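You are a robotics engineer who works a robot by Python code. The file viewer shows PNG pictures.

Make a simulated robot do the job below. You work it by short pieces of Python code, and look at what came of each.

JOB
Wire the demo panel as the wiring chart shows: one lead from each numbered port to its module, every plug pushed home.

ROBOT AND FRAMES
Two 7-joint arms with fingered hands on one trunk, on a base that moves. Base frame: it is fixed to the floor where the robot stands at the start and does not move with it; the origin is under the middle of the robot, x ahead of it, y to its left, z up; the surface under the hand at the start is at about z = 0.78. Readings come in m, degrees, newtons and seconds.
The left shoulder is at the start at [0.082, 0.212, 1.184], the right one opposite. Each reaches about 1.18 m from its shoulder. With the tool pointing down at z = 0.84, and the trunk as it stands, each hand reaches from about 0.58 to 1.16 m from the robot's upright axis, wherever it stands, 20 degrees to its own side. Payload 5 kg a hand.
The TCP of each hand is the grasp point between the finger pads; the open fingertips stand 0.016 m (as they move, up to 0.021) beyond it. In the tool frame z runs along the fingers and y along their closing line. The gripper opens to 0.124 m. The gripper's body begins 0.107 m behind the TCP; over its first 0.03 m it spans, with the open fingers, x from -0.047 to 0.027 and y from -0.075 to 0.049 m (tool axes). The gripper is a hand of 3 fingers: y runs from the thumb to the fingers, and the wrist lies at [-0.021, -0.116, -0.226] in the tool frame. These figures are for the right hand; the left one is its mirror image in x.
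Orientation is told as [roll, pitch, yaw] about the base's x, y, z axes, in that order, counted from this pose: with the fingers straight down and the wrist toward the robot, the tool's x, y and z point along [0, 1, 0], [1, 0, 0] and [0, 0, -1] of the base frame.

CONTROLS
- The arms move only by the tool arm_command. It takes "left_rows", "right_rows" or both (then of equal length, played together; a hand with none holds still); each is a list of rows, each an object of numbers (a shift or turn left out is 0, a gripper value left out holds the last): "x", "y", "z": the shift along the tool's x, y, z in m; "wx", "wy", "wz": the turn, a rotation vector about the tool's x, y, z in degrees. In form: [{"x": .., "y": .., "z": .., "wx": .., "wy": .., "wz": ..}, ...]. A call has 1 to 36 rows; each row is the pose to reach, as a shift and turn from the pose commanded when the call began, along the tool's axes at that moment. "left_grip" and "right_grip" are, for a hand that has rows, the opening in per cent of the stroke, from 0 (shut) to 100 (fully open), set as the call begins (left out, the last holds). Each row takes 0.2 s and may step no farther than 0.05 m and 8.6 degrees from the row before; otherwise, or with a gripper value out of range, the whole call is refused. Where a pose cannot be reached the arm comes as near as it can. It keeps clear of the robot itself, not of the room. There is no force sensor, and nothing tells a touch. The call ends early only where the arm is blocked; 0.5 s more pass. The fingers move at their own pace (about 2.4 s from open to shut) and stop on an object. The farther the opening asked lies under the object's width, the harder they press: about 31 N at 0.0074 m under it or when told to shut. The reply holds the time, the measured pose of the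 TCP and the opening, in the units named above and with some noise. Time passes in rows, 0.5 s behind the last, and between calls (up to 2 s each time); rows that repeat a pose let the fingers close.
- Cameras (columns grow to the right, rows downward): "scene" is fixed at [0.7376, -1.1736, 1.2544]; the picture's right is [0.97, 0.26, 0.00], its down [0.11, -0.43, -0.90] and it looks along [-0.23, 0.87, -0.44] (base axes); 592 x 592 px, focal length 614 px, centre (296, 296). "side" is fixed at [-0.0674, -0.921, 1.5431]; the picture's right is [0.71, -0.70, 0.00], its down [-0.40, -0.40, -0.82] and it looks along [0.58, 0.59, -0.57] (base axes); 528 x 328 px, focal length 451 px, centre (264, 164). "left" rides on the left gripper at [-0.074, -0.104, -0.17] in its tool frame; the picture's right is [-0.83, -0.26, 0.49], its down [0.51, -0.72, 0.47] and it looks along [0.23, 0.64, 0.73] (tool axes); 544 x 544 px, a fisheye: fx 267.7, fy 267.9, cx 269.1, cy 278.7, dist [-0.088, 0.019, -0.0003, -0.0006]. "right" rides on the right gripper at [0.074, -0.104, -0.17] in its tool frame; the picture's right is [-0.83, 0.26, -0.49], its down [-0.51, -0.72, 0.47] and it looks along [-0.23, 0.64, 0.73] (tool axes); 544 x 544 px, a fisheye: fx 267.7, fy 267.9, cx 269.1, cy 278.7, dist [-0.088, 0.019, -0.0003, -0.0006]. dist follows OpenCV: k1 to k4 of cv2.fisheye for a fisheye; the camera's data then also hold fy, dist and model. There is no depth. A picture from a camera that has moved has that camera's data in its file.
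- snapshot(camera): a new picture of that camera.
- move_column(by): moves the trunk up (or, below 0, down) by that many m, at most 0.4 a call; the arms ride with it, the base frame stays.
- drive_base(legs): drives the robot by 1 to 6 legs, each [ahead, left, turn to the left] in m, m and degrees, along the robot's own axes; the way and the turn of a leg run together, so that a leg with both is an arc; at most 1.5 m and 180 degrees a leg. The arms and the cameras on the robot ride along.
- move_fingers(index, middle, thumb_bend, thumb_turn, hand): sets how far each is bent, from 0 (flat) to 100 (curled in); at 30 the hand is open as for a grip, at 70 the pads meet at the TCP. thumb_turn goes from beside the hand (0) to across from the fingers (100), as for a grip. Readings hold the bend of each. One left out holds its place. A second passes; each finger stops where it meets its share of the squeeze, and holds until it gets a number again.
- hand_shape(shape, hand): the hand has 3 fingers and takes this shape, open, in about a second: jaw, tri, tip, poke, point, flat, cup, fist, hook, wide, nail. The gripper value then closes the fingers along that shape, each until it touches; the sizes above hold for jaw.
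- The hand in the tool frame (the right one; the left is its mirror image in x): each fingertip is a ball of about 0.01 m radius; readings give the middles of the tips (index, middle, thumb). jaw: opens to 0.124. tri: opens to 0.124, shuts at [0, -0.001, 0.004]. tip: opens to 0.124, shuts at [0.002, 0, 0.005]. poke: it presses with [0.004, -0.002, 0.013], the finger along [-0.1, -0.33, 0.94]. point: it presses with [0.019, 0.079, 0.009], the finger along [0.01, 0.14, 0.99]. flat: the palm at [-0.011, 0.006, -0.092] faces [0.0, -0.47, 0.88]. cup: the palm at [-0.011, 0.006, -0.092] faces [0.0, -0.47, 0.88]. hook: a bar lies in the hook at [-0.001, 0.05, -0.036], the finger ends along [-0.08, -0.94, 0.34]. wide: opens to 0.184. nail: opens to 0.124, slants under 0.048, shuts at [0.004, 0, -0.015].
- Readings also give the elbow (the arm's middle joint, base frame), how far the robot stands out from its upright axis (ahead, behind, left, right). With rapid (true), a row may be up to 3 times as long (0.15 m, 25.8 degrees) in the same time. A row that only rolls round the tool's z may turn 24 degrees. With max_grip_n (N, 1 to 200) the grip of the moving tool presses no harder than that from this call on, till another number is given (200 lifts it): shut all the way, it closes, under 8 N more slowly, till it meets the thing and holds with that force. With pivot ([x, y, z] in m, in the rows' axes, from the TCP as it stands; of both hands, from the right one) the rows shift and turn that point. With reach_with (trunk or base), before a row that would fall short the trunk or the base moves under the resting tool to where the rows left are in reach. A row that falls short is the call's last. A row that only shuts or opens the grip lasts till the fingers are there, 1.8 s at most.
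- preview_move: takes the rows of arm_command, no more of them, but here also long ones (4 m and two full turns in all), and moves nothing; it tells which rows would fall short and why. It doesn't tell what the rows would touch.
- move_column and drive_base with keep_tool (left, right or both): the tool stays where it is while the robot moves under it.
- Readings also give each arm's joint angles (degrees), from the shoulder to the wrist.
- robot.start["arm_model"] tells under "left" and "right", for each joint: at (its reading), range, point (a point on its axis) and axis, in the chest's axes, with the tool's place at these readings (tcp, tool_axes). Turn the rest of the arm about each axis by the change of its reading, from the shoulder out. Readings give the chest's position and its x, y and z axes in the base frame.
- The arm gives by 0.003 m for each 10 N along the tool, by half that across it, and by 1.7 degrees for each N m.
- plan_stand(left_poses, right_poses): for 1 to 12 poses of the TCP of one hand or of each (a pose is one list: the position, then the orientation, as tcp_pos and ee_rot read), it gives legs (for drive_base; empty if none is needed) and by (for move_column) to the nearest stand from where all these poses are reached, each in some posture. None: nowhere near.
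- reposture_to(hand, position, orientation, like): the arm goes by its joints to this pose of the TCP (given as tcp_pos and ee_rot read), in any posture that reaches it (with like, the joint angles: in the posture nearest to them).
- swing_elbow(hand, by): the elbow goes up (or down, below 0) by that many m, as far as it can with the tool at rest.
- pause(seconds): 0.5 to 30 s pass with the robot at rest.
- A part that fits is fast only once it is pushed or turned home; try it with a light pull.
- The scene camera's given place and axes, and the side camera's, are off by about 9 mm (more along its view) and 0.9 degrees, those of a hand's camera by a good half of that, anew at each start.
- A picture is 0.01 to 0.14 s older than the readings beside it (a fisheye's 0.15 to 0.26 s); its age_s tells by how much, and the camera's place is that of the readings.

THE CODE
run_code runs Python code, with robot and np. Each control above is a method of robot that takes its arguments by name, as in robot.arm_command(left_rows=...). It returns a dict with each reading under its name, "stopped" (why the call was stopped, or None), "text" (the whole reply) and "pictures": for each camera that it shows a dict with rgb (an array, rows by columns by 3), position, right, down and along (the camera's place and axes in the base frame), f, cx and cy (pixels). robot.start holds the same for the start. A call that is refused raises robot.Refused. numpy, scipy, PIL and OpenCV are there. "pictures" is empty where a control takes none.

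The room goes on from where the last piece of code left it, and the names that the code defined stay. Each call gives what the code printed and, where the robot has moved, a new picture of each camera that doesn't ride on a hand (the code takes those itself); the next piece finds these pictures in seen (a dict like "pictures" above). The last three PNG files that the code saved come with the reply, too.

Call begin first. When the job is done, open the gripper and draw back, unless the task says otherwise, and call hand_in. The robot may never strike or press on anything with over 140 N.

Request:
begin()

```text
The code runs in /workdir/runs/start0.
time_s: 0.0
left_tcp_pos: [0.8086, 0.199, 1.0246]
left_ee_rot: [0.0, 0.0, 0.0]
left_width: 0.1237
left_shape: jaw
left_bend: [30.0, 30.0, 30.0, 97.0]
left_fingertips: [[-0.009, 0.0713, 0.0044], [0.0162, 0.0706, 0.0044], [-0.0003, -0.0722, 0.0018]]
left_joint angles: [78.8, 15.8, -12.7, 105.6, 19.0, -111.9, 17.3]
left_elbow: [0.4486, 0.3338, 0.902]
right_tcp_pos: [0.6016, -0.3434, 0.99]
right_ee_rot: [0.0, 0.0, 0.0]
right_width: 0.1237
right_shape: jaw
right_bend: [30.0, 30.0, 30.0, 97.0]
right_fingertips: [[0.0095, 0.0712, 0.004], [-0.0161, 0.0716, 0.005], [0.0003, -0.072, 0.002]]
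right_joint angles: [54.9, 40.9, 4.2, 133.0, 44.7, -111.8, 26.0]
right_elbow: [0.2586, -0.5277, 0.8691]
trunk travel left (down, up): [-0.378, 0.185]
robot x, y, heading: [-0.0031, -0.0004, -0.2]
stands out: [0.904, 0.277, 0.413, 0.621]
chest position: [0.0653, 0.0002, 1.1951]
chest axes: [[0.857, 0.0, -0.5154], [0.0, 1.0, 0.0], [0.5154, 0.0, 0.857]]
at 0 s; pictures: scene, side
```

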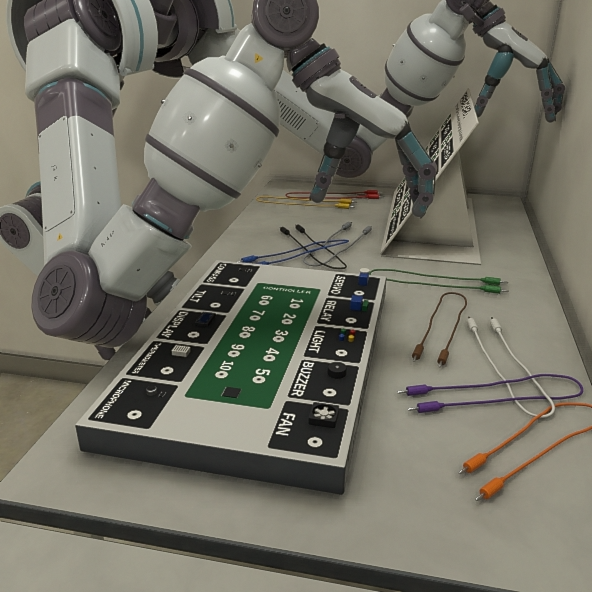

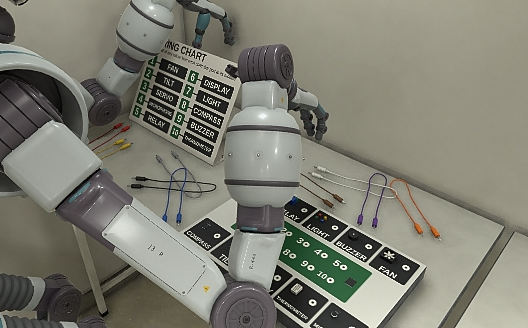

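```python
import numpy as np, cv2
from PIL import Image
print(robot.start.keys())
print(robot.start['arm_model'])
for k,v in robot.start['pictures'].items():
    print(k,{a:(b if a!='rgb' else b.shape) for a,b in v.items()})
L=robot.snapshot(camera='left'); R=robot.snapshot(camera='right')
print(L.keys()); print(L['text'])
for k,v in L['pictures'].items():
    print(k,{a:(b if a!='rgb' else b.shape) for a,b in v.items()})
def save(img,name,s=2):
    Image.fromarray(cv2.resize(img,None,fx=s,fy=s,interpolation=cv2.INTER_CUBIC)).save(name)
save(L['pictures']['left']['rgb'],'l.png'); save(R['pictures']['right']['rgb'],'r.png')
save(robot.start['pictures']['side']['rgb'],'s.png',3)
```

```text
dict_keys(['stopped', 'text', 'time_s', 'left_tcp_pos', 'left_ee_rot', 'left_width', 'left_shape', 'left_bend', 'left_fingertips', 'left_joint angles', 'left_elbow', 'right_tcp_pos', 'right_ee_rot', 'right_width', 'right_shape', 'right_bend', 'right_fingertips', 'right_joint angles', 'right_elbow', 'trunk travel left (down, up)', 'robot x, y, heading', 'stands out', 'chest position', 'chest axes', 'pictures', 'arm_model'])
{'left': {'at': [78.75, 15.8, -12.68, 105.6, 18.99, -111.89, 17.35], 'range': [[-66.0, 170.0], [-23.0, 147.0], [-147.0, 147.0], [2.0, 144.0], [-164.0, 164.0], [-115.0, 115.0], [-172.0, 172.0]], 'point': [[0.02, 0.1279, 0.0], [0.02, 0.2117, 0.0], [0.1554, 0.2508, -0.0269], [0.4804, 0.3344, -0.0558], [0.5135, 0.3027, 0.0826], [0.5093, 0.2196, 0.3711], [0.5603, 0.2196, 0.3505]], 'axis': [[0.0, -1.0, 0.0], [0.195, 0.0, 0.9808], [-0.9438, -0.2722, 0.1876], [0.2177, -0.9388, -0.267], [0.0141, 0.2766, -0.9609], [-0.1117, -0.9545, -0.2764], [-0.9272, 0.0, 0.3745]], 'slides': [False, False, False, False, False, False, False], 'tcp': [0.7247, 0.1983, 0.2375], 'tool_axes': [[0.0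, 1.0, -0.0001], [0.8571, 0.0001, 0.5151], [0.5151, -0.0001, -0.8571]]}, 'right': {'at': [54.92, 40.94, 4.16, 133.05, 44.7, -111.79, 26.03], 'range': [[-66.0, 170.0], [-23.0, 147.0], [-147.0, 147.0], [2.0, 144.0], [-164.0, 164.0], [-115.0, 115.0], [-172.0, 172.0]], 'point': [[0.02, -0.128, 0.0], [0.02, -0.2117, 0.0], [0.1087, -0.3058, -0.0623], [0.3349, -0.5272, -0.1774], [0.3598, -0.4882, -0.0392], [0.3503, -0.3659, 0.2349], [0.4013, -0.3659, 0.2143]], 'axis': [[0.0, -1.0, 0.0], [-0.5748, 0.0, -0.8183], [0.6181, -0.6553, -0.4342], [-0.5766, -0.7534, 0.3163], [-0.0314, 0.4073, 0.9128], [0.1645, -0.8987, 0.4066], [0.9271, 0.0001, -0.3748]], 'slides': [False, False, False, False, False, False, False], 'tcp': [0.5657, -0.3445, 0.1012], 'tool_axes': [[0.0, 1.0, 0.0002], [0.8573, -0.0001, 0.5149], [0.5149, 0.0002, -0.8573]]}}
scene {'position': array([ 0.7376, -1.1736,  1.2544]), 'right': array([0.9659, 0.2591, 0.    ]), 'down': array([ 0.1148, -0.428 , -0.8965]), 'along': array([-0.2323,  0.8659, -0.4431]), 'f': 614.3, 'cx': 296.0, 'cy': 296.0, 'age_s': 0.077, 'rgb': (592, 592, 3)}
right {'position': array([ 0.4977, -0.2705,  1.1604]), 'right': array([ 0.2612, -0.8313,  0.4906]), 'down': array([-0.7211, -0.5059, -0.4733]), 'along': array([ 0.6417, -0.2302, -0.7316]), 'f': 267.7, 'cx': 269.1, 'cy': 278.7, 'fy': 267.9, 'dist': array([-0.088 ,  0.019 , -0.0003, -0.0006]), 'model': 'fisheye', 'age_s': 0.19, 'rgb': (544, 544, 3)}
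left {'position': array([0.7052, 0.1244, 1.1934]), 'right': array([-0.2619, -0.8301, -0.4924]), 'down': array([-0.7202,  0.5077, -0.4728]), 'along': array([ 0.6424,  0.2308, -0.7307]), 'f': 267.7, 'cx': 269.1, 'cy': 278.7, 'fy': 267.9, 'dist': array([-0.088 ,  0.019 , -0.0003, -0.0006]), 'model': 'fisheye', 'age_s': 0.192, 'rgb': (544, 544, 3)}
side {'position': array([-0.0674, -0.921 ,  1.5431]), 'right': array([ 0.7116, -0.7025,  0.    ]), 'down': array([-0.3977, -0.4029, -0.8243]), 'along': array([ 0.5791,  0.5866, -0.5661]), 'f': 450.6, 'cx': 264.0, 'cy': 164.0, 'age_s': 0.098, 'rgb': (328, 528, 3)}
dict_keys(['stopped', 'text', 'taken', 'pictures'])
taken
left {'position': array([0.7052, 0.1244, 1.1934]), 'right': array([-0.2619, -0.8301, -0.4924]), 'down': array([-0.7202,  0.5077, -0.4728]), 'along': array([ 0.6424,  0.2308, -0.7307]), 'f': 267.7, 'cx': 269.1, 'cy': 278.7, 'fy': 267.9, 'dist': array([-0.088 ,  0.019 , -0.0003, -0.0006]), 'model': 'fisheye', 'age_s': 0.192, 'rgb': (544, 544, 3)}
at 0 s; pictures: l.png, r.png, s.png
```

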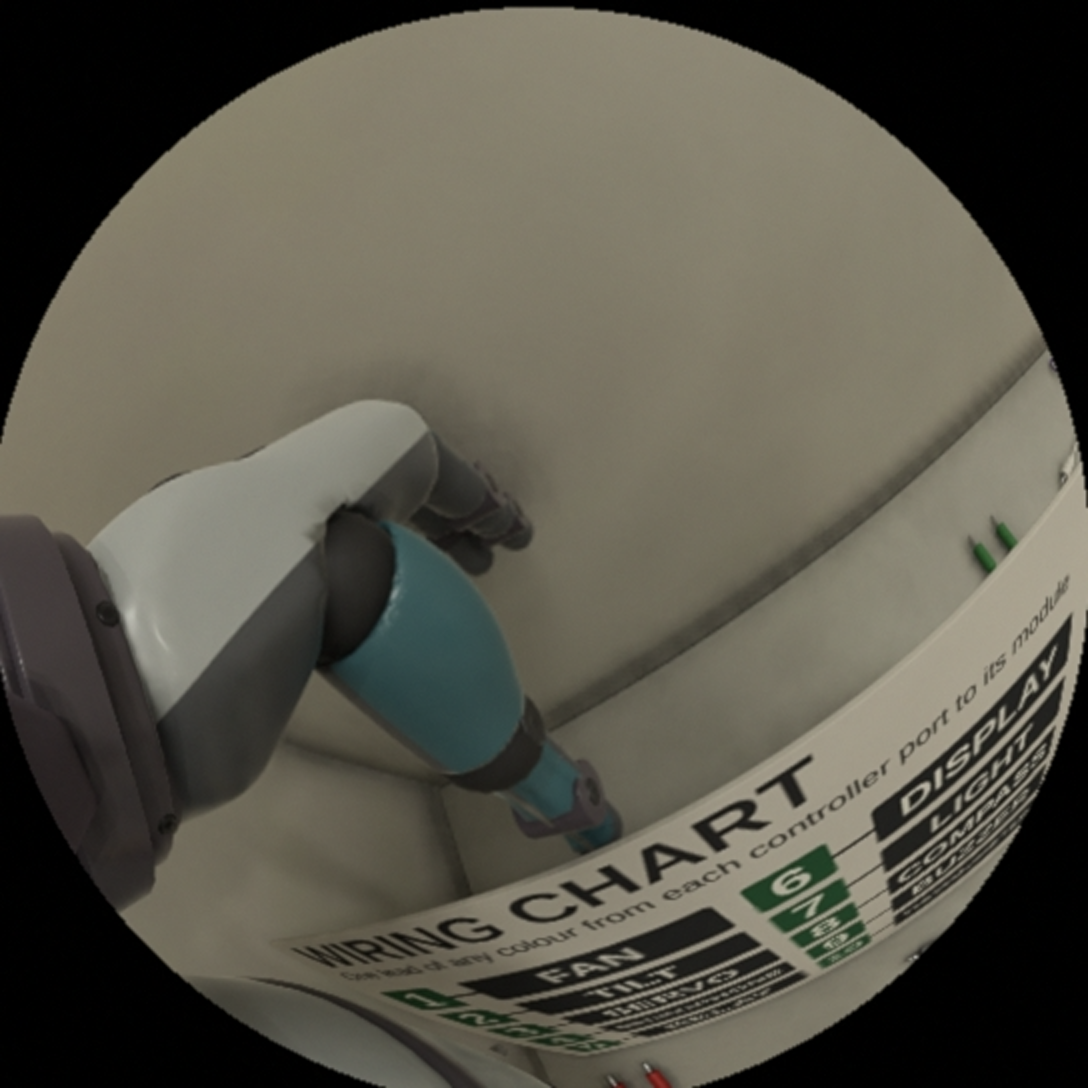

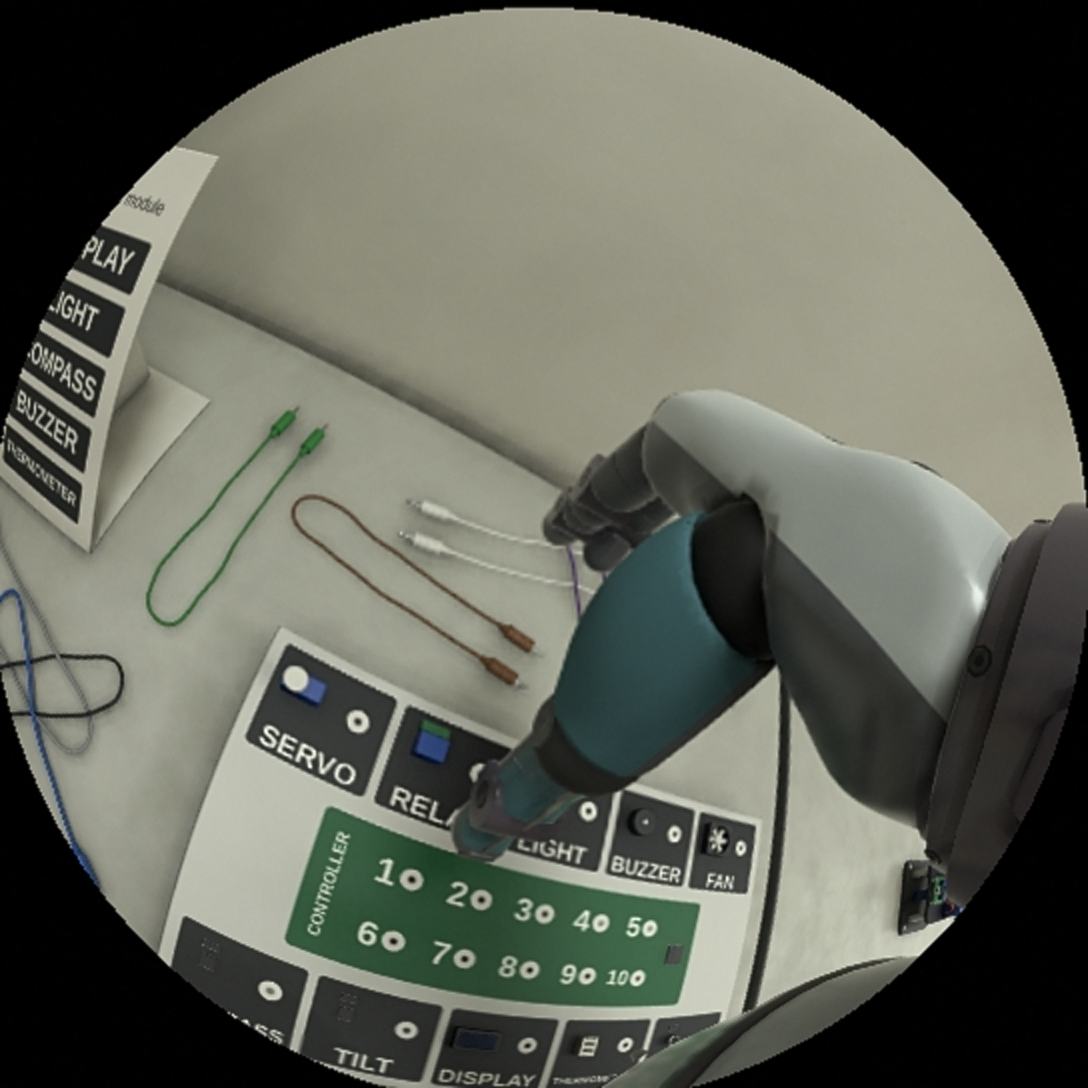

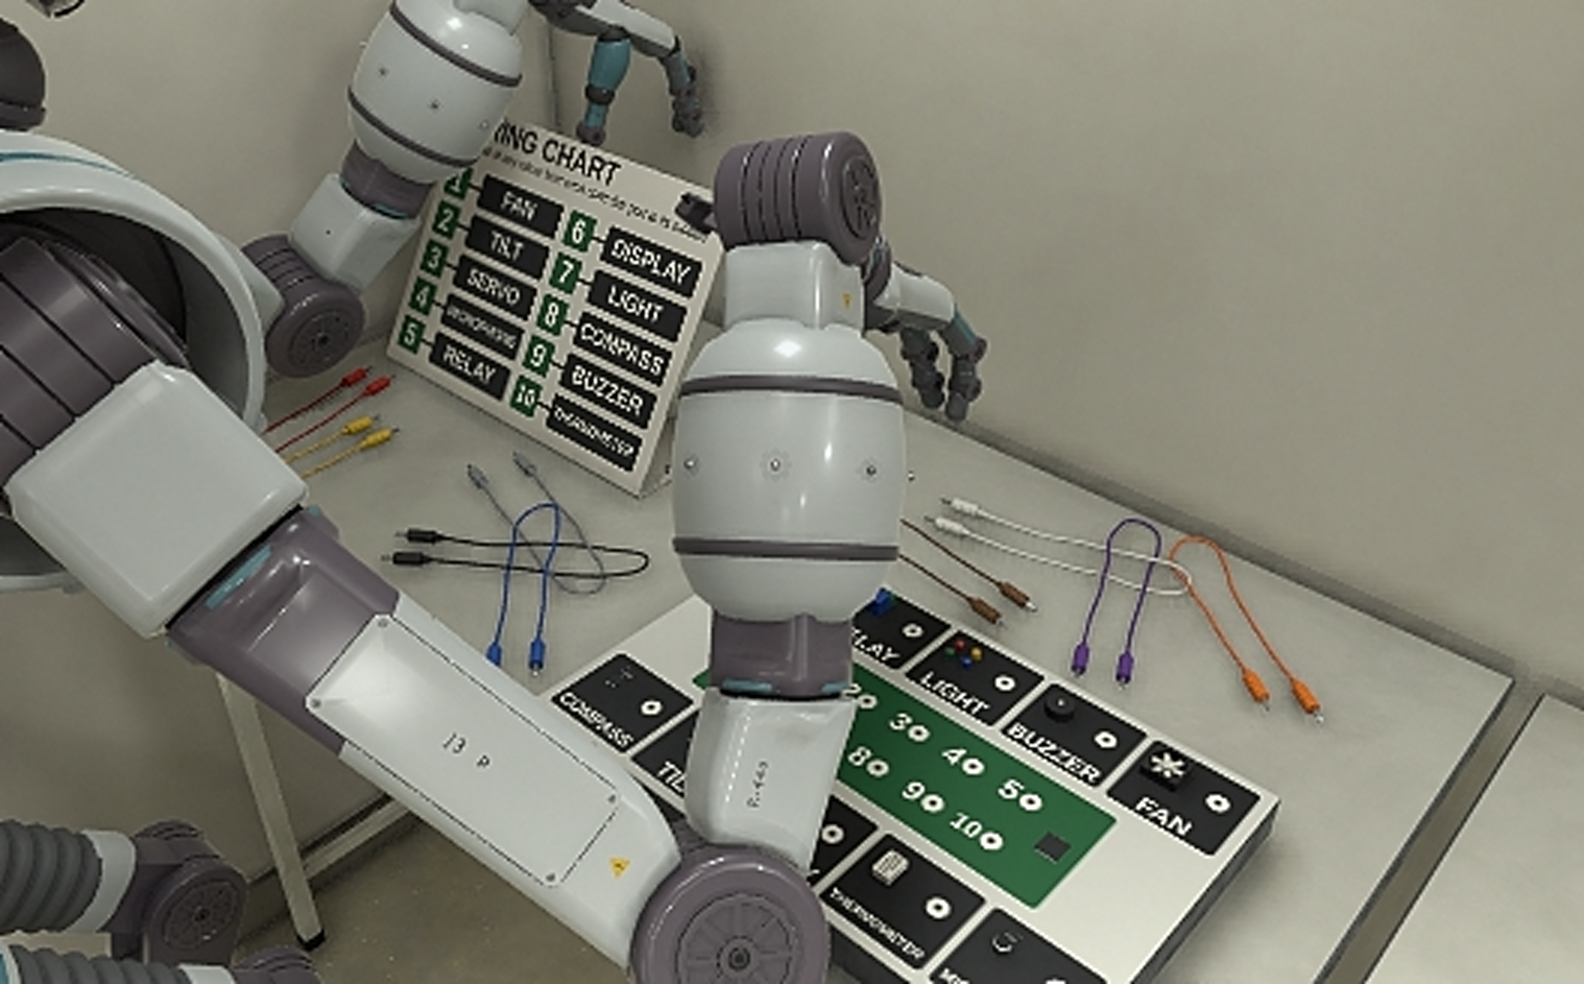

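```python
import os
print(os.getcwd(), os.listdir('.'))
from scipy.spatial.transform import Rotation as Rot
from scipy.optimize import least_squares
np.set_printoptions(precision=4,suppress=True,linewidth=160)
R0=np.array([[0,1,0],[1,0,0],[0,0,-1]],float).T
def rpy2R(e): return Rot.from_euler('xyz',e,degrees=True).as_matrix()@R0
def R2rpy(R): return Rot.from_matrix(R@R0.T).as_euler('xyz',degrees=True)
def unit(v):
    v=np.array(v,float); return v/np.linalg.norm(v)
def camR(c): return np.array([c['right'],c['down'],c['along']]).T
def proj(c,P):
    P=np.atleast_2d(np.array(P,float)); q=(P-c['position'])@camR(c)
    if c.get('model')=='fisheye':
        r=np.hypot(q[:,0],q[:,1]); th=np.arctan2(r,q[:,2]); k=c['dist']
        td=th*(1+k[0]*th**2+k[1]*th**4+k[2]*th**6+k[3]*th**8)
        s=td/np.maximum(r,1e-12)
        return np.c_[c['f']*q[:,0]*s+c['cx'],c['fy']*q[:,1]*s+c['cy']]
    return np.c_[c['f']*q[:,0]/q[:,2]+c['cx'],c['f']*q[:,1]/q[:,2]+c['cy']]
def ray(c,uv):
    u,v=uv
    if c.get('model')=='fisheye':
        x=(u-c['cx'])/c['f']; y=(v-c['cy'])/c['fy']; td=np.hypot(x,y); th=td; k=c['dist']
        for i in range(20):
            th-= (th*(1+k[0]*th**2+k[1]*th**4+k[2]*th**6+k[3]*th**8)-td)/(1+3*k[0]*th**2+5*k[1]*th**4+7*k[2]*th**6+9*k[3]*th**8)
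        d=np.array([x/max(td,1e-12)*np.sin(th),y/max(td,1e-12)*np.sin(th),np.cos(th)])
    else: d=unit([(u-c['cx'])/c['f'],(v-c['cy'])/c['f'],1])
    return camR(c)@d
def onz(c,uv,z):
    d=ray(c,uv); return c['position']+d*(z-c['position'][2])/d[2]
def tri(obs):
    A=np.zeros((3,3));b=np.zeros(3)
    for c,uv in obs:
        d=ray(c,uv); M=np.eye(3)-np.outer(d,d); A+=M;b+=M@c['position']
    p=np.linalg.solve(A,b)
    return p,[float(np.linalg.norm(proj(c,p)[0]-uv).round(1)) for c,uv in obs]
def ortho(c,z,x0,x1,y0,y1,res=0.001,grid=0.05):
    xs=np.arange(x1,x0,-res); ys=np.arange(y1,y0,-res)
    X,Y=np.meshgrid(xs,ys,indexing='ij')
    uv=proj(c,np.c_[X.ravel(),Y.ravel(),np.full(X.size,z)]).reshape(X.shape+(2,)).astype(np.float32)
    im=cv2.remap(c['rgb'],uv[...,0],uv[...,1],cv2.INTER_CUBIC).copy()
    if grid:
        for x in np.arange(np.ceil(x0/grid)*grid,x1,grid):
            r=int(round((x1-x)/res)); cv2.line(im,(0,r),(10,r),(255,0,0),1); cv2.putText(im,'%.2f'%x,(12,r+4),0,0.4,(255,0,0),1)
            for y in np.arange(np.ceil(y0/grid)*grid,y1,grid):
                cc=int(round((y1-y)/res)); cv2.drawMarker(im,(cc,r),(255,0,0),cv2.MARKER_CROSS,5,1)
        for y in np.arange(np.ceil(y0/grid)*grid,y1,grid):
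            cc=int(round((y1-y)/res)); cv2.putText(im,'%.2f'%y,(cc-18,12),0,0.4,(255,0,0),1)
    return im
S0=robot.start['pictures']
print(tri([(S0['scene'],(315,441)),(S0['side'],(1218/3-.33,803/3-.33)),(S0['right'],(741/2-.25,848/2-.25))]))
print(tri([(S0['scene'],(259,379)),(S0['side'],(1031/3-.33,802/3-.33)),(S0['right'],(650/2-.25,928/2-.25))]))
print(tri([(S0['scene'],(222,374)),(S0['side'],(993/3-.33,841/3-.33)),(S0['right'],(637/2-.25,978/2-.25))]))
print(tri([(S0['scene'],(442,358)),(S0['side'],(1016/3-.33,594/3-.33)),(S0['right'],(517/2-.25,637/2-.25))]))
for n in ['scene','side','right']:
    save(ortho(S0[n],0.785,0.2,1.0,-0.85,0.55),n+'_o.png',1)
```

```text
/workdir/runs/start0 ['now.json', '.link', 'r.png', '.new', '.mark', 's.png', '.shown', 'l.png', 'printed.txt', 'pics']
(array([ 0.616 , -0.6618,  0.8215]), [5.2, 1.7, 2.2])
(array([ 0.5216, -0.5671,  0.8223]), [4.3, 1.2, 2.3])
(array([ 0.4736, -0.5694,  0.8225]), [3.9, 0.9, 2.0])
(array([ 0.7409, -0.3918,  0.783 ]), [3.2, 1.6, 2.6])
at 0 s; pictures: scene_o.png, side_o.png, right_o.png
```

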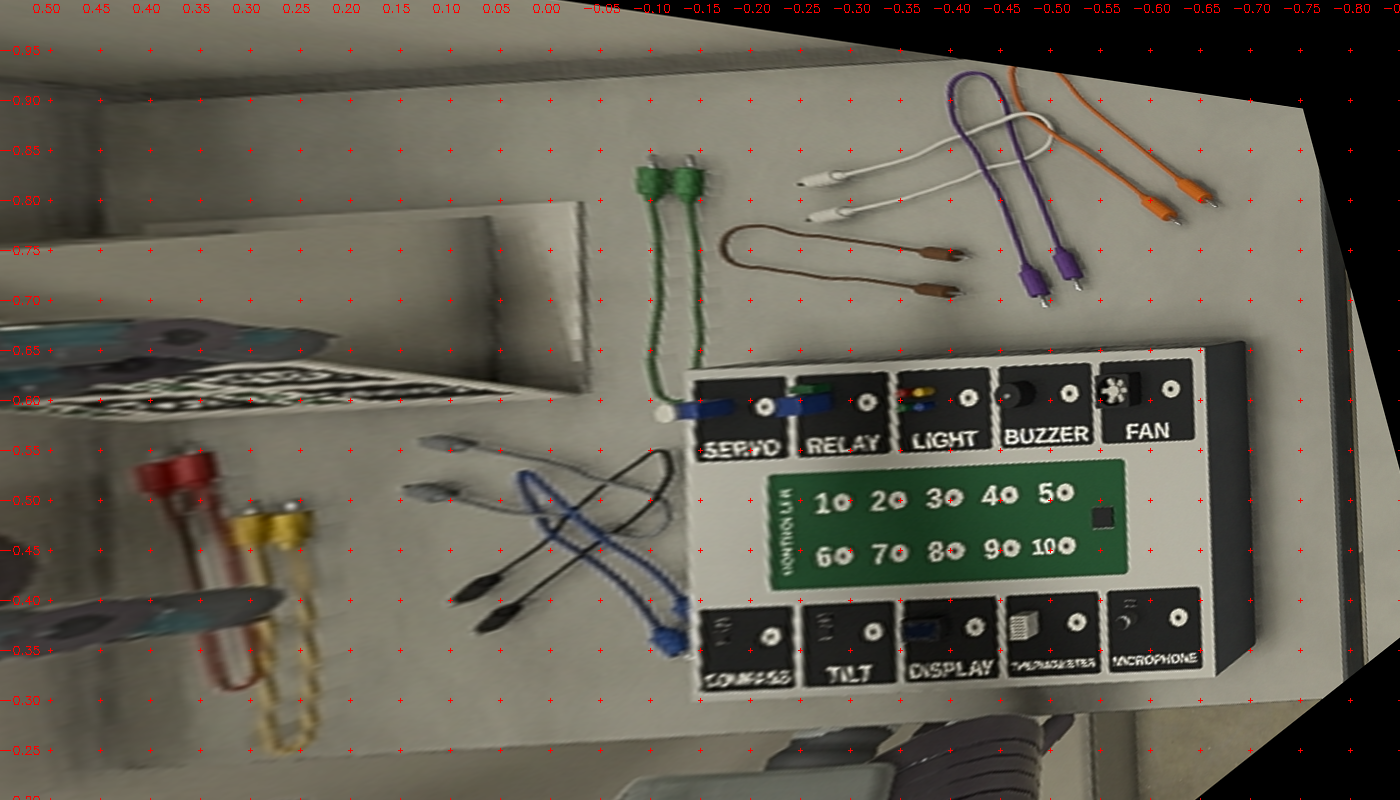

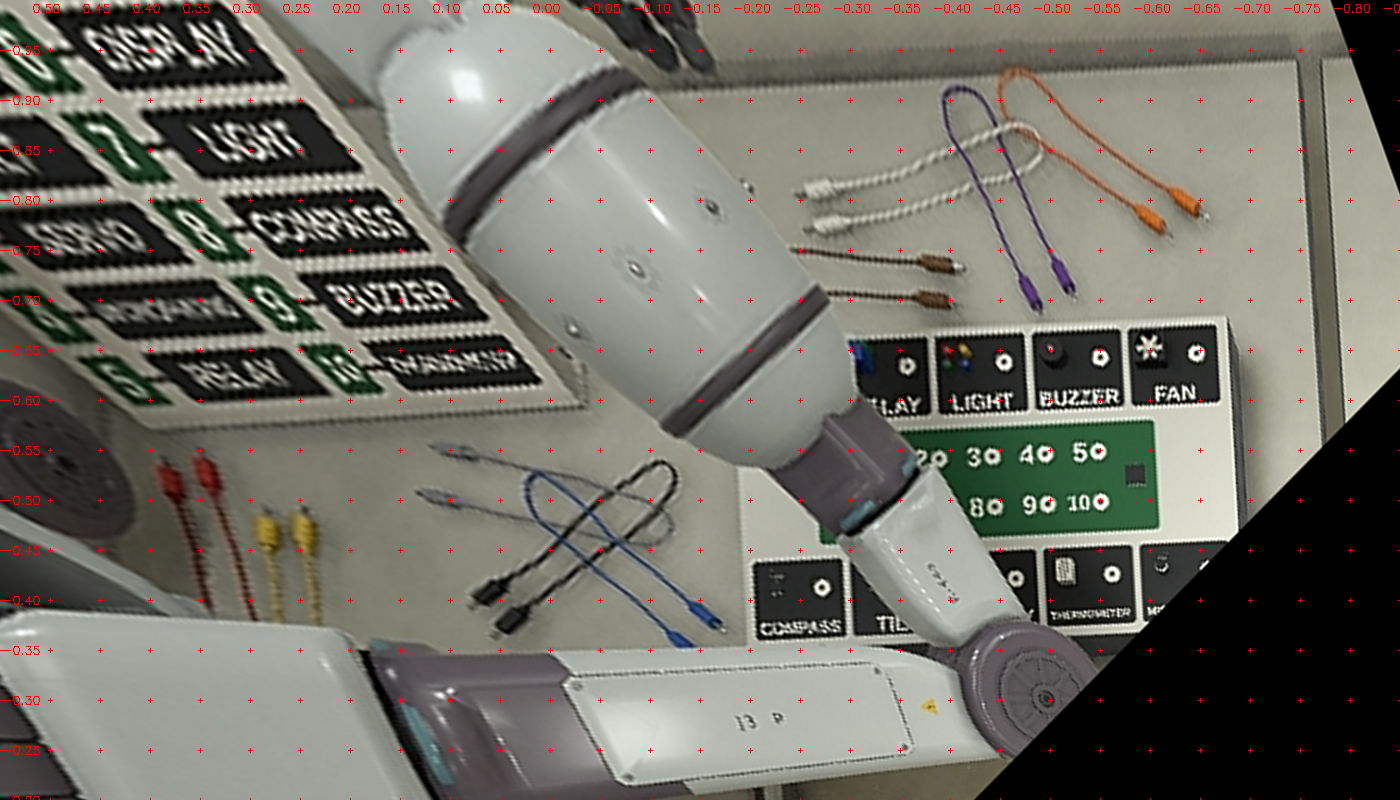

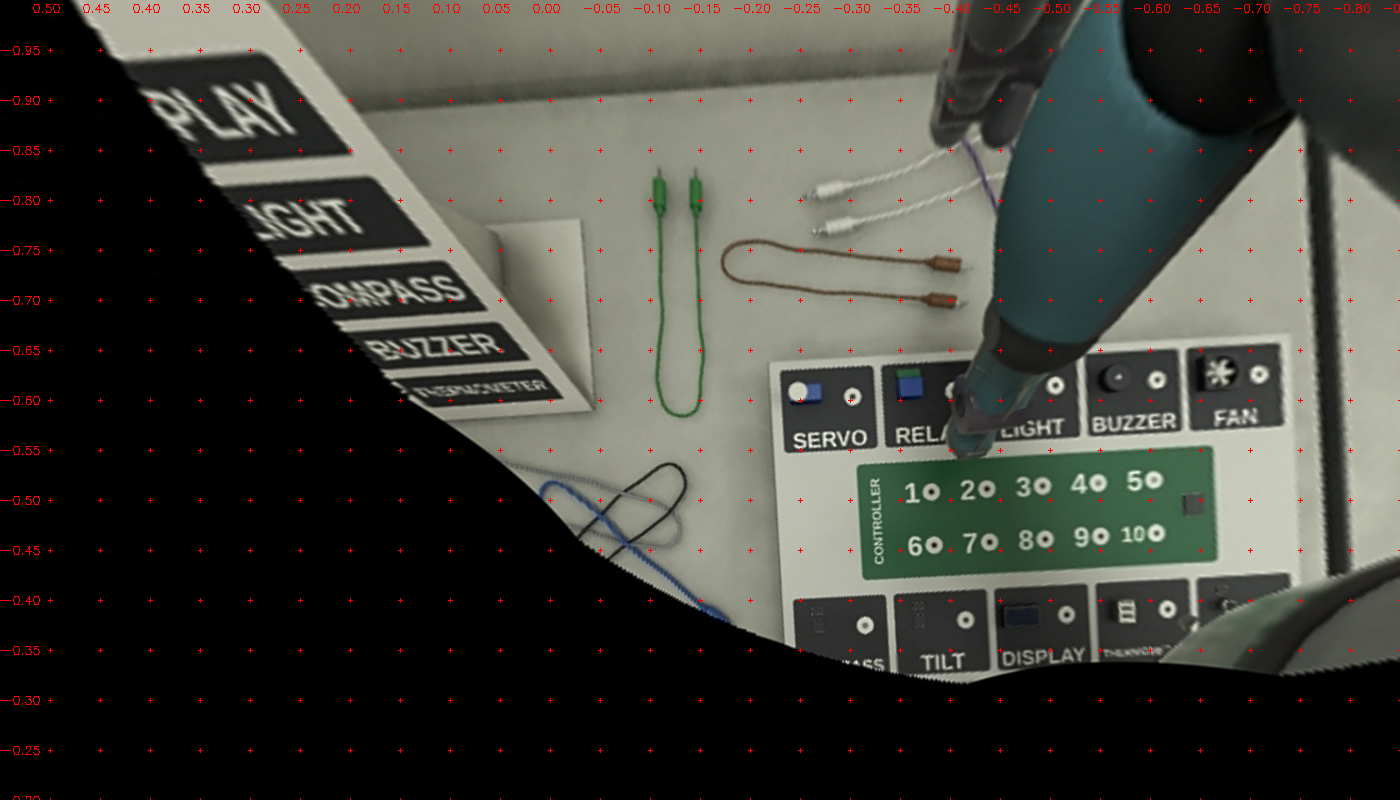

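```python
AM=robot.start['arm_model']
ST=dict(robot.start)
def upd(r):
    global ST
    for k,v in r.items():
        if k not in('pictures','text'): ST[k]=v
    return r
def meas(h): return np.array(ST[h+'_tcp_pos'],float), rpy2R(ST[h+'_ee_rot'])
CMD={h:meas(h) for h in('left','right')}
def sync(h=None):
    for k in ([h] if h else ['left','right']): CMD[k]=meas(k)
def chest():
    return np.array(ST['chest position'],float), np.array(ST['chest axes'],float).T
_AM={h:dict(at=np.array(AM[h]['at']),p=np.array(AM[h]['point']),a=np.array([unit(a) for a in AM[h]['axis']]),tcp=np.array(AM[h]['tcp']),R=np.array(AM[h]['tool_axes']).T,rg=np.array(AM[h]['range'])) for h in AM}
def rotm(a,t):
    x,y,z=a;c=np.cos(t);s=np.sin(t);C=1-c
    return np.array([[c+x*x*C,x*y*C-z*s,x*z*C+y*s],[y*x*C+z*s,c+y*y*C,y*z*C-x*s],[z*x*C-y*s,z*y*C+x*s,c+z*z*C]])
def fk(h,q,ch=None,full=False):
    m=_AM[h]; t,Rm=ch if ch is not None else chest(); t=t.copy(); pts=[];axs=[]
    for i in range(7):
        pts.append(Rm@m['p'][i]+t); axs.append(Rm@m['a'][i])
        Ri=rotm(m['a'][i],np.radians(q[i]-m['at'][i]))
        t=t+Rm@(m['p'][i]-Ri@m['p'][i]); Rm=Rm@Ri
    if full: return Rm@m['tcp']+t,Rm@m['R'],np.array(pts),np.array(axs)
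    return Rm@m['tcp']+t,Rm@m['R']
def path_rows(p0,R0_,wps,step=0.02,astep=5.0):
    poses=[];p,R=p0,R0_
    for (p1,R1) in wps:
        p1=np.array(p1,float); rv=Rot.from_matrix(R.T@R1).as_rotvec()
        n=max(1,int(np.ceil(np.linalg.norm(p1-p)/step-1e-6)),int(np.ceil(np.degrees(np.linalg.norm(rv))/astep-1e-6)))
        for i in range(1,n+1): poses.append((p+(p1-p)*i/n,R@Rot.from_rotvec(rv*i/n).as_matrix()))
        p,R=p1,R1
    return poses
def torows(p0,Rb,poses):
    rows=[]
    for p,R in poses:
        d=Rb.T@(p-p0); w=np.degrees(Rot.from_matrix(Rb.T@R).as_rotvec())
        rows.append(dict(x=float(d[0]),y=float(d[1]),z=float(d[2]),wx=float(w[0]),wy=float(w[1]),wz=float(w[2])))
    return rows
def status(h):
    print(h,'p',np.array(ST[h+'_tcp_pos']),'rpy',ST[h+'_ee_rot'],'w',ST[h+'_width'],'q',ST[h+'_joint angles'],'elb',ST[h+'_elbow'])
def move(h,wps,step=0.025,astep=6.0,grip=None,hold=0,quiet=False,**kw):
    p0,Rb=CMD[h]
    poses=path_rows(p0,Rb,wps,step,astep); poses+= [poses[-1]]*hold
    while poses:
        part,poses=poses[:20],poses[20:]
        p0,Rb=CMD[h]
        a={h+'_rows':torows(p0,Rb,part)}
        if grip is not None: a[h+'_grip']=grip
        r=upd(robot.arm_command(**a,**kw))
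        CMD[h]=part[-1]
        pm,Rm=meas(h); e=np.linalg.norm(pm-part[-1][0]); ea=np.degrees(np.linalg.norm(Rot.from_matrix(Rm.T@part[-1][1]).as_rotvec()))
        if r['stopped'] or e>0.012 or ea>4:
            print('!! stopped:',r['stopped'],'err',round(e,4),round(ea,1)); print(r['text'][:600]); sync(h); status(h); return False
    if not quiet: status(h); print('   err mm',((pm-CMD[h][0])*1000).round(1),'deg',round(ea,2))
    return True
def rel(h,d,**kw):
    p,R=CMD[h]; return move(h,[(p+np.array(d),R)],**kw)
def snap(n): return robot.snapshot(camera=n)['pictures'][n]
for h in('left','right'):
    p,R,pts,ax=fk(h,ST[h+'_joint angles'],full=True); print(p,R2rpy(R)); print(pts)
rel('left',[-0.015,0,0.05]); rel('left',[-0.04,0,0.08])
```

```text
[0.8088 0.1984 1.0257] [ 0.0366 -0.0145 -0.055 ]
[[0.0824 0.1281 1.1848]
 [0.0824 0.2119 1.1848]
 [0.1847 0.251  1.092 ]
 [0.4485 0.3346 0.9   ]
 [0.5481 0.3028 1.0016]
 [0.693  0.2196 1.2511]
 [0.7261 0.2196 1.2072]]
[ 0.6024 -0.3445  0.99  ] [ 0.0545  0.0739 -0.0243]
[[ 0.0824 -0.1278  1.1848]
 [ 0.0824 -0.2115  1.1848]
 [ 0.1263 -0.3055  1.0856]
 [ 0.2608 -0.5268  0.8702]
 [ 0.3535 -0.488   0.9758]
 [ 0.4868 -0.366   1.2157]
 [ 0.5199 -0.366   1.1717]]
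!! stopped: stopped in row 3 (left hand): the arm was blocked; the commanded pose is now the measured one err 0.0037 0.0
time_s: 1.4
left_tcp_pos: [0.7935, 0.1975, 1.0712]
left_ee_rot: [0.0, 0.0, 0.0]
left_width: 0.1236
left_shape: jaw
left_bend: [30.0, 30.0, 30.0, 97.0]
left_fingertips: [[-0.009, 0.0713, 0.0044], [0.0157, 0.072, 0.0052], [-0.0003, -0.0722, 0.0018]]
left_joint angles: [83.6, 19.5, -15.9, 106.9, 25.0, -115.3, 22.4]
left_elbow: [0.4654, 0.3619, 0.9366]
right_tcp_pos: [0.6017, -0.3435, 0.9898]
right_ee_rot: [0.0, 0.0, 0.0]
right_width: 0.1238
right_shape: jaw
right_bend: [30.0, 30.0, 30.0, 97.0]
right_fingertips: [[0.0095, 0.0712, 0.004], [-0.0161, 0.0716, 0.005], [0.0003, -0.072, 0.002]]
right_joi
left p [0.7935 0.1975 1.0712] rpy [0.0, 0.0, 0.0] w 0.1236 q [83.6, 19.5, -15.9, 106.9, 25.0, -115.3, 22.4] elb [0.4654, 0.3619, 0.9366]
!! stopped: stopped in row 2 (left hand): the arm was blocked; the commanded pose is now the measured one err 0.0912 0.4
time_s: 2.1
left_tcp_pos: [0.7919, 0.1929, 1.0686]
left_ee_rot: [-0.3, 0.0, -0.2]
left_width: 0.1233
left_shape: jaw
left_bend: [30.0, 30.0, 30.0, 97.0]
left_fingertips: [[-0.009, 0.0713, 0.0044], [0.0157, 0.072, 0.0052], [-0.0003, -0.0722, 0.0018]]
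left_joint angles: [83.5, 19.6, -16.1, 107.1, 25.6, -115.1, 22.9]
left_elbow: [0.4614, 0.3623, 0.9356]
right_tcp_pos: [0.602, -0.3465, 0.9884]
right_ee_rot: [0.1, 0.0, 0.0]
right_width: 0.1238
right_shape: jaw
right_bend: [30.0, 30.0, 30.0, 97.0]
right_fingertips: [[0.0095, 0.0712, 0.004], [-0.0161, 0.0716, 0.005], [0.0003, -0.072, 0.002]]
right_jo
left p [0.7919 0.1929 1.0686] rpy [-0.3, 0.0, -0.2] w 0.1233 q [83.5, 19.6, -16.1, 107.1, 25.6, -115.1, 22.9] elb [0.4614, 0.3623, 0.9356]
at 2 s; pictures: scene, side
```

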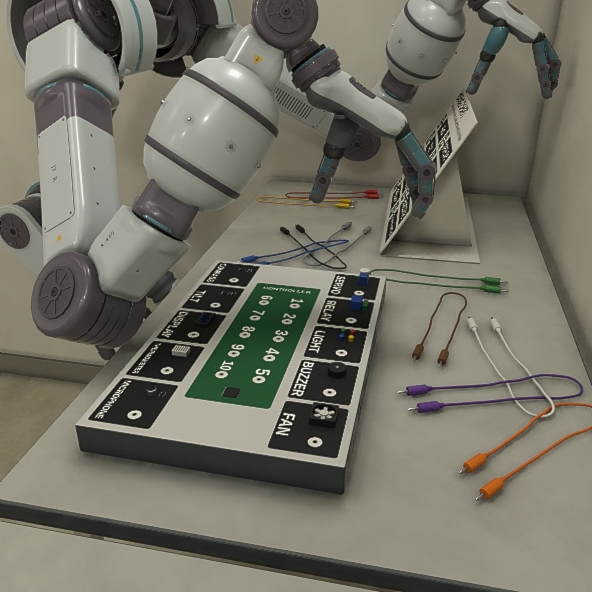

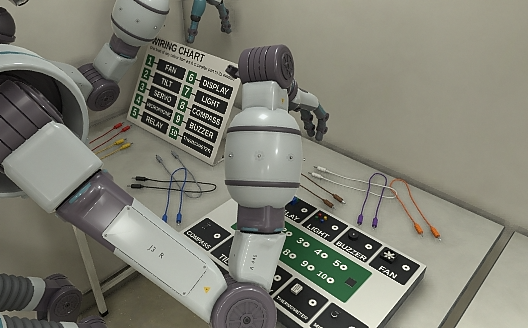

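```python
for k in ['stands out','robot x, y, heading','chest position','chest axes','trunk travel left (down, up)']: print(k,ST[k])
save(seen['scene']['rgb'],'a.png',2); save(seen['side']['rgb'],'b.png',3)
for uv in [(270,178),(400,186),(524,194)]: print(onz(S0['scene'],uv,0.775))
print(onz(S0['scene'],(0,356),0),onz(S0['scene'],(90,366),0))
print(onz(S0['side'],(80,300),0),onz(S0['side'],(135,268),0))
```

```text
stands out [0.888, 0.278, 0.444, 0.622]
robot x, y, heading [-0.0031, -0.0004, -0.2]
chest position [0.0652, -0.0011, 1.1936]
chest axes [[0.8569, 0.0007, -0.5154], [0.0, 1.0, 0.0014], [0.5154, -0.0012, 0.8569]]
trunk travel left (down, up) [-0.378, 0.185]
[0.2151 0.4849 0.775 ]
[0.586  0.4999 0.775 ]
[0.9122 0.5096 0.775 ]
[-0.8852  0.4793  0.    ] [-0.5119  0.5064  0.    ]
[ 0.2517  0.5027 -0.    ] [0.5112 0.4964 0.    ]
at 2 s; pictures: a.png, b.png
```

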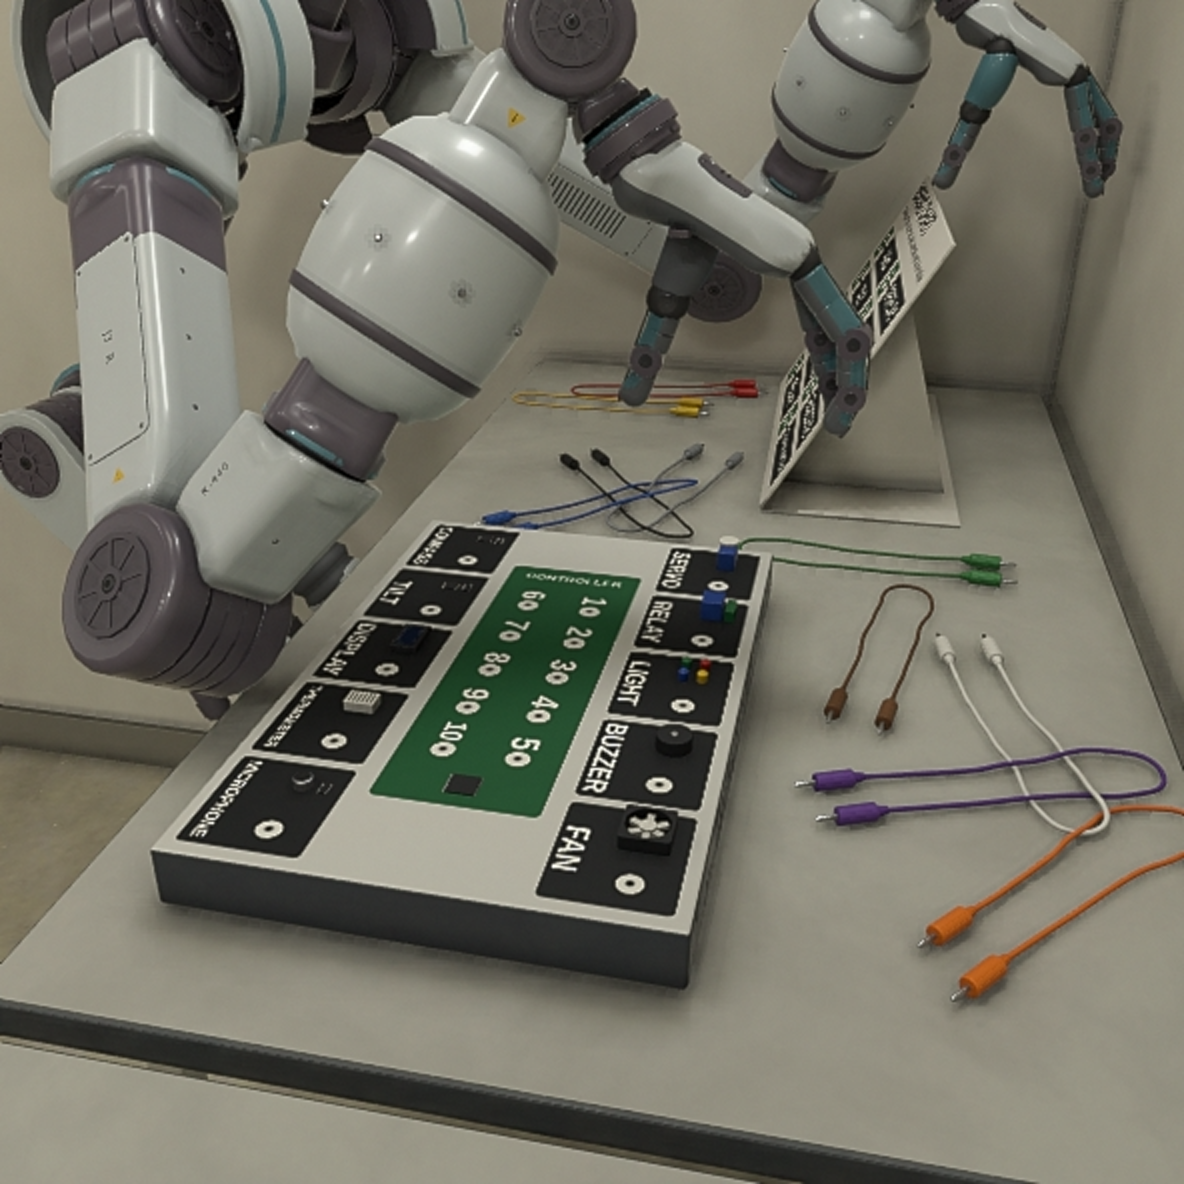

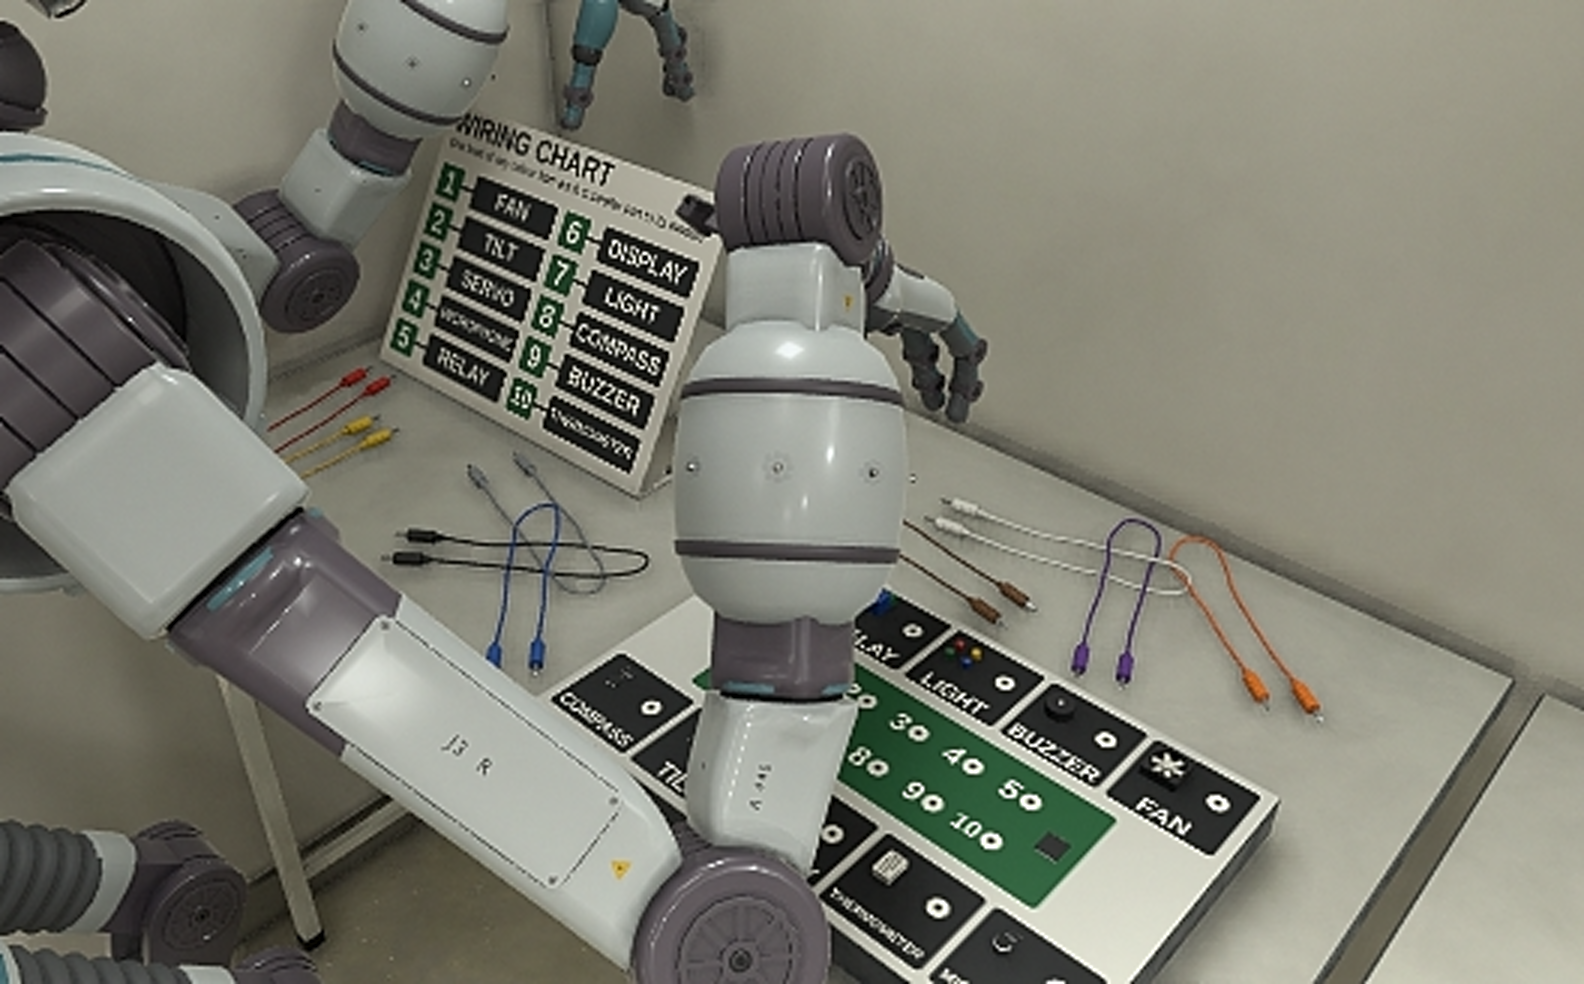

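```python
sc,sd=seen['scene'],seen['side']
Lc=snap('left'); Rc=snap('right')
save(Lc['rgb'],'l.png',2)
print('chart top right',tri([(sc,(957/2,243/2)),(Rc,(218/2,157/2))]))
print('chart bottom right',tri([(sc,(762/2,507/2)),(Rc,(90/2,553/2)),(sd,(639/3,497/3))]))
p,R=meas('left'); print(p+R@np.array(ST['left_fingertips'][2]))
a=S0['side']['rgb'][20:180,110:260]; b=sd['rgb'][20:180,110:260]
save(np.hstack([a,b]),'a.png',5)
a=S0['scene']['rgb'][40:280,370:570]; b=sc['rgb'][40:280,370:570]
save(np.hstack([a,b]),'b.png',4)
```

```text
chart top right (array([ 0.7597, -0.0136,  1.042 ]), [4.3, 5.0])
chart bottom right (array([ 0.5978, -0.039 ,  0.7846]), [5.6, 6.3, 1.5])
[0.7197 0.1928 1.0668]
at 2 s; pictures: l.png, a.png, b.png
```

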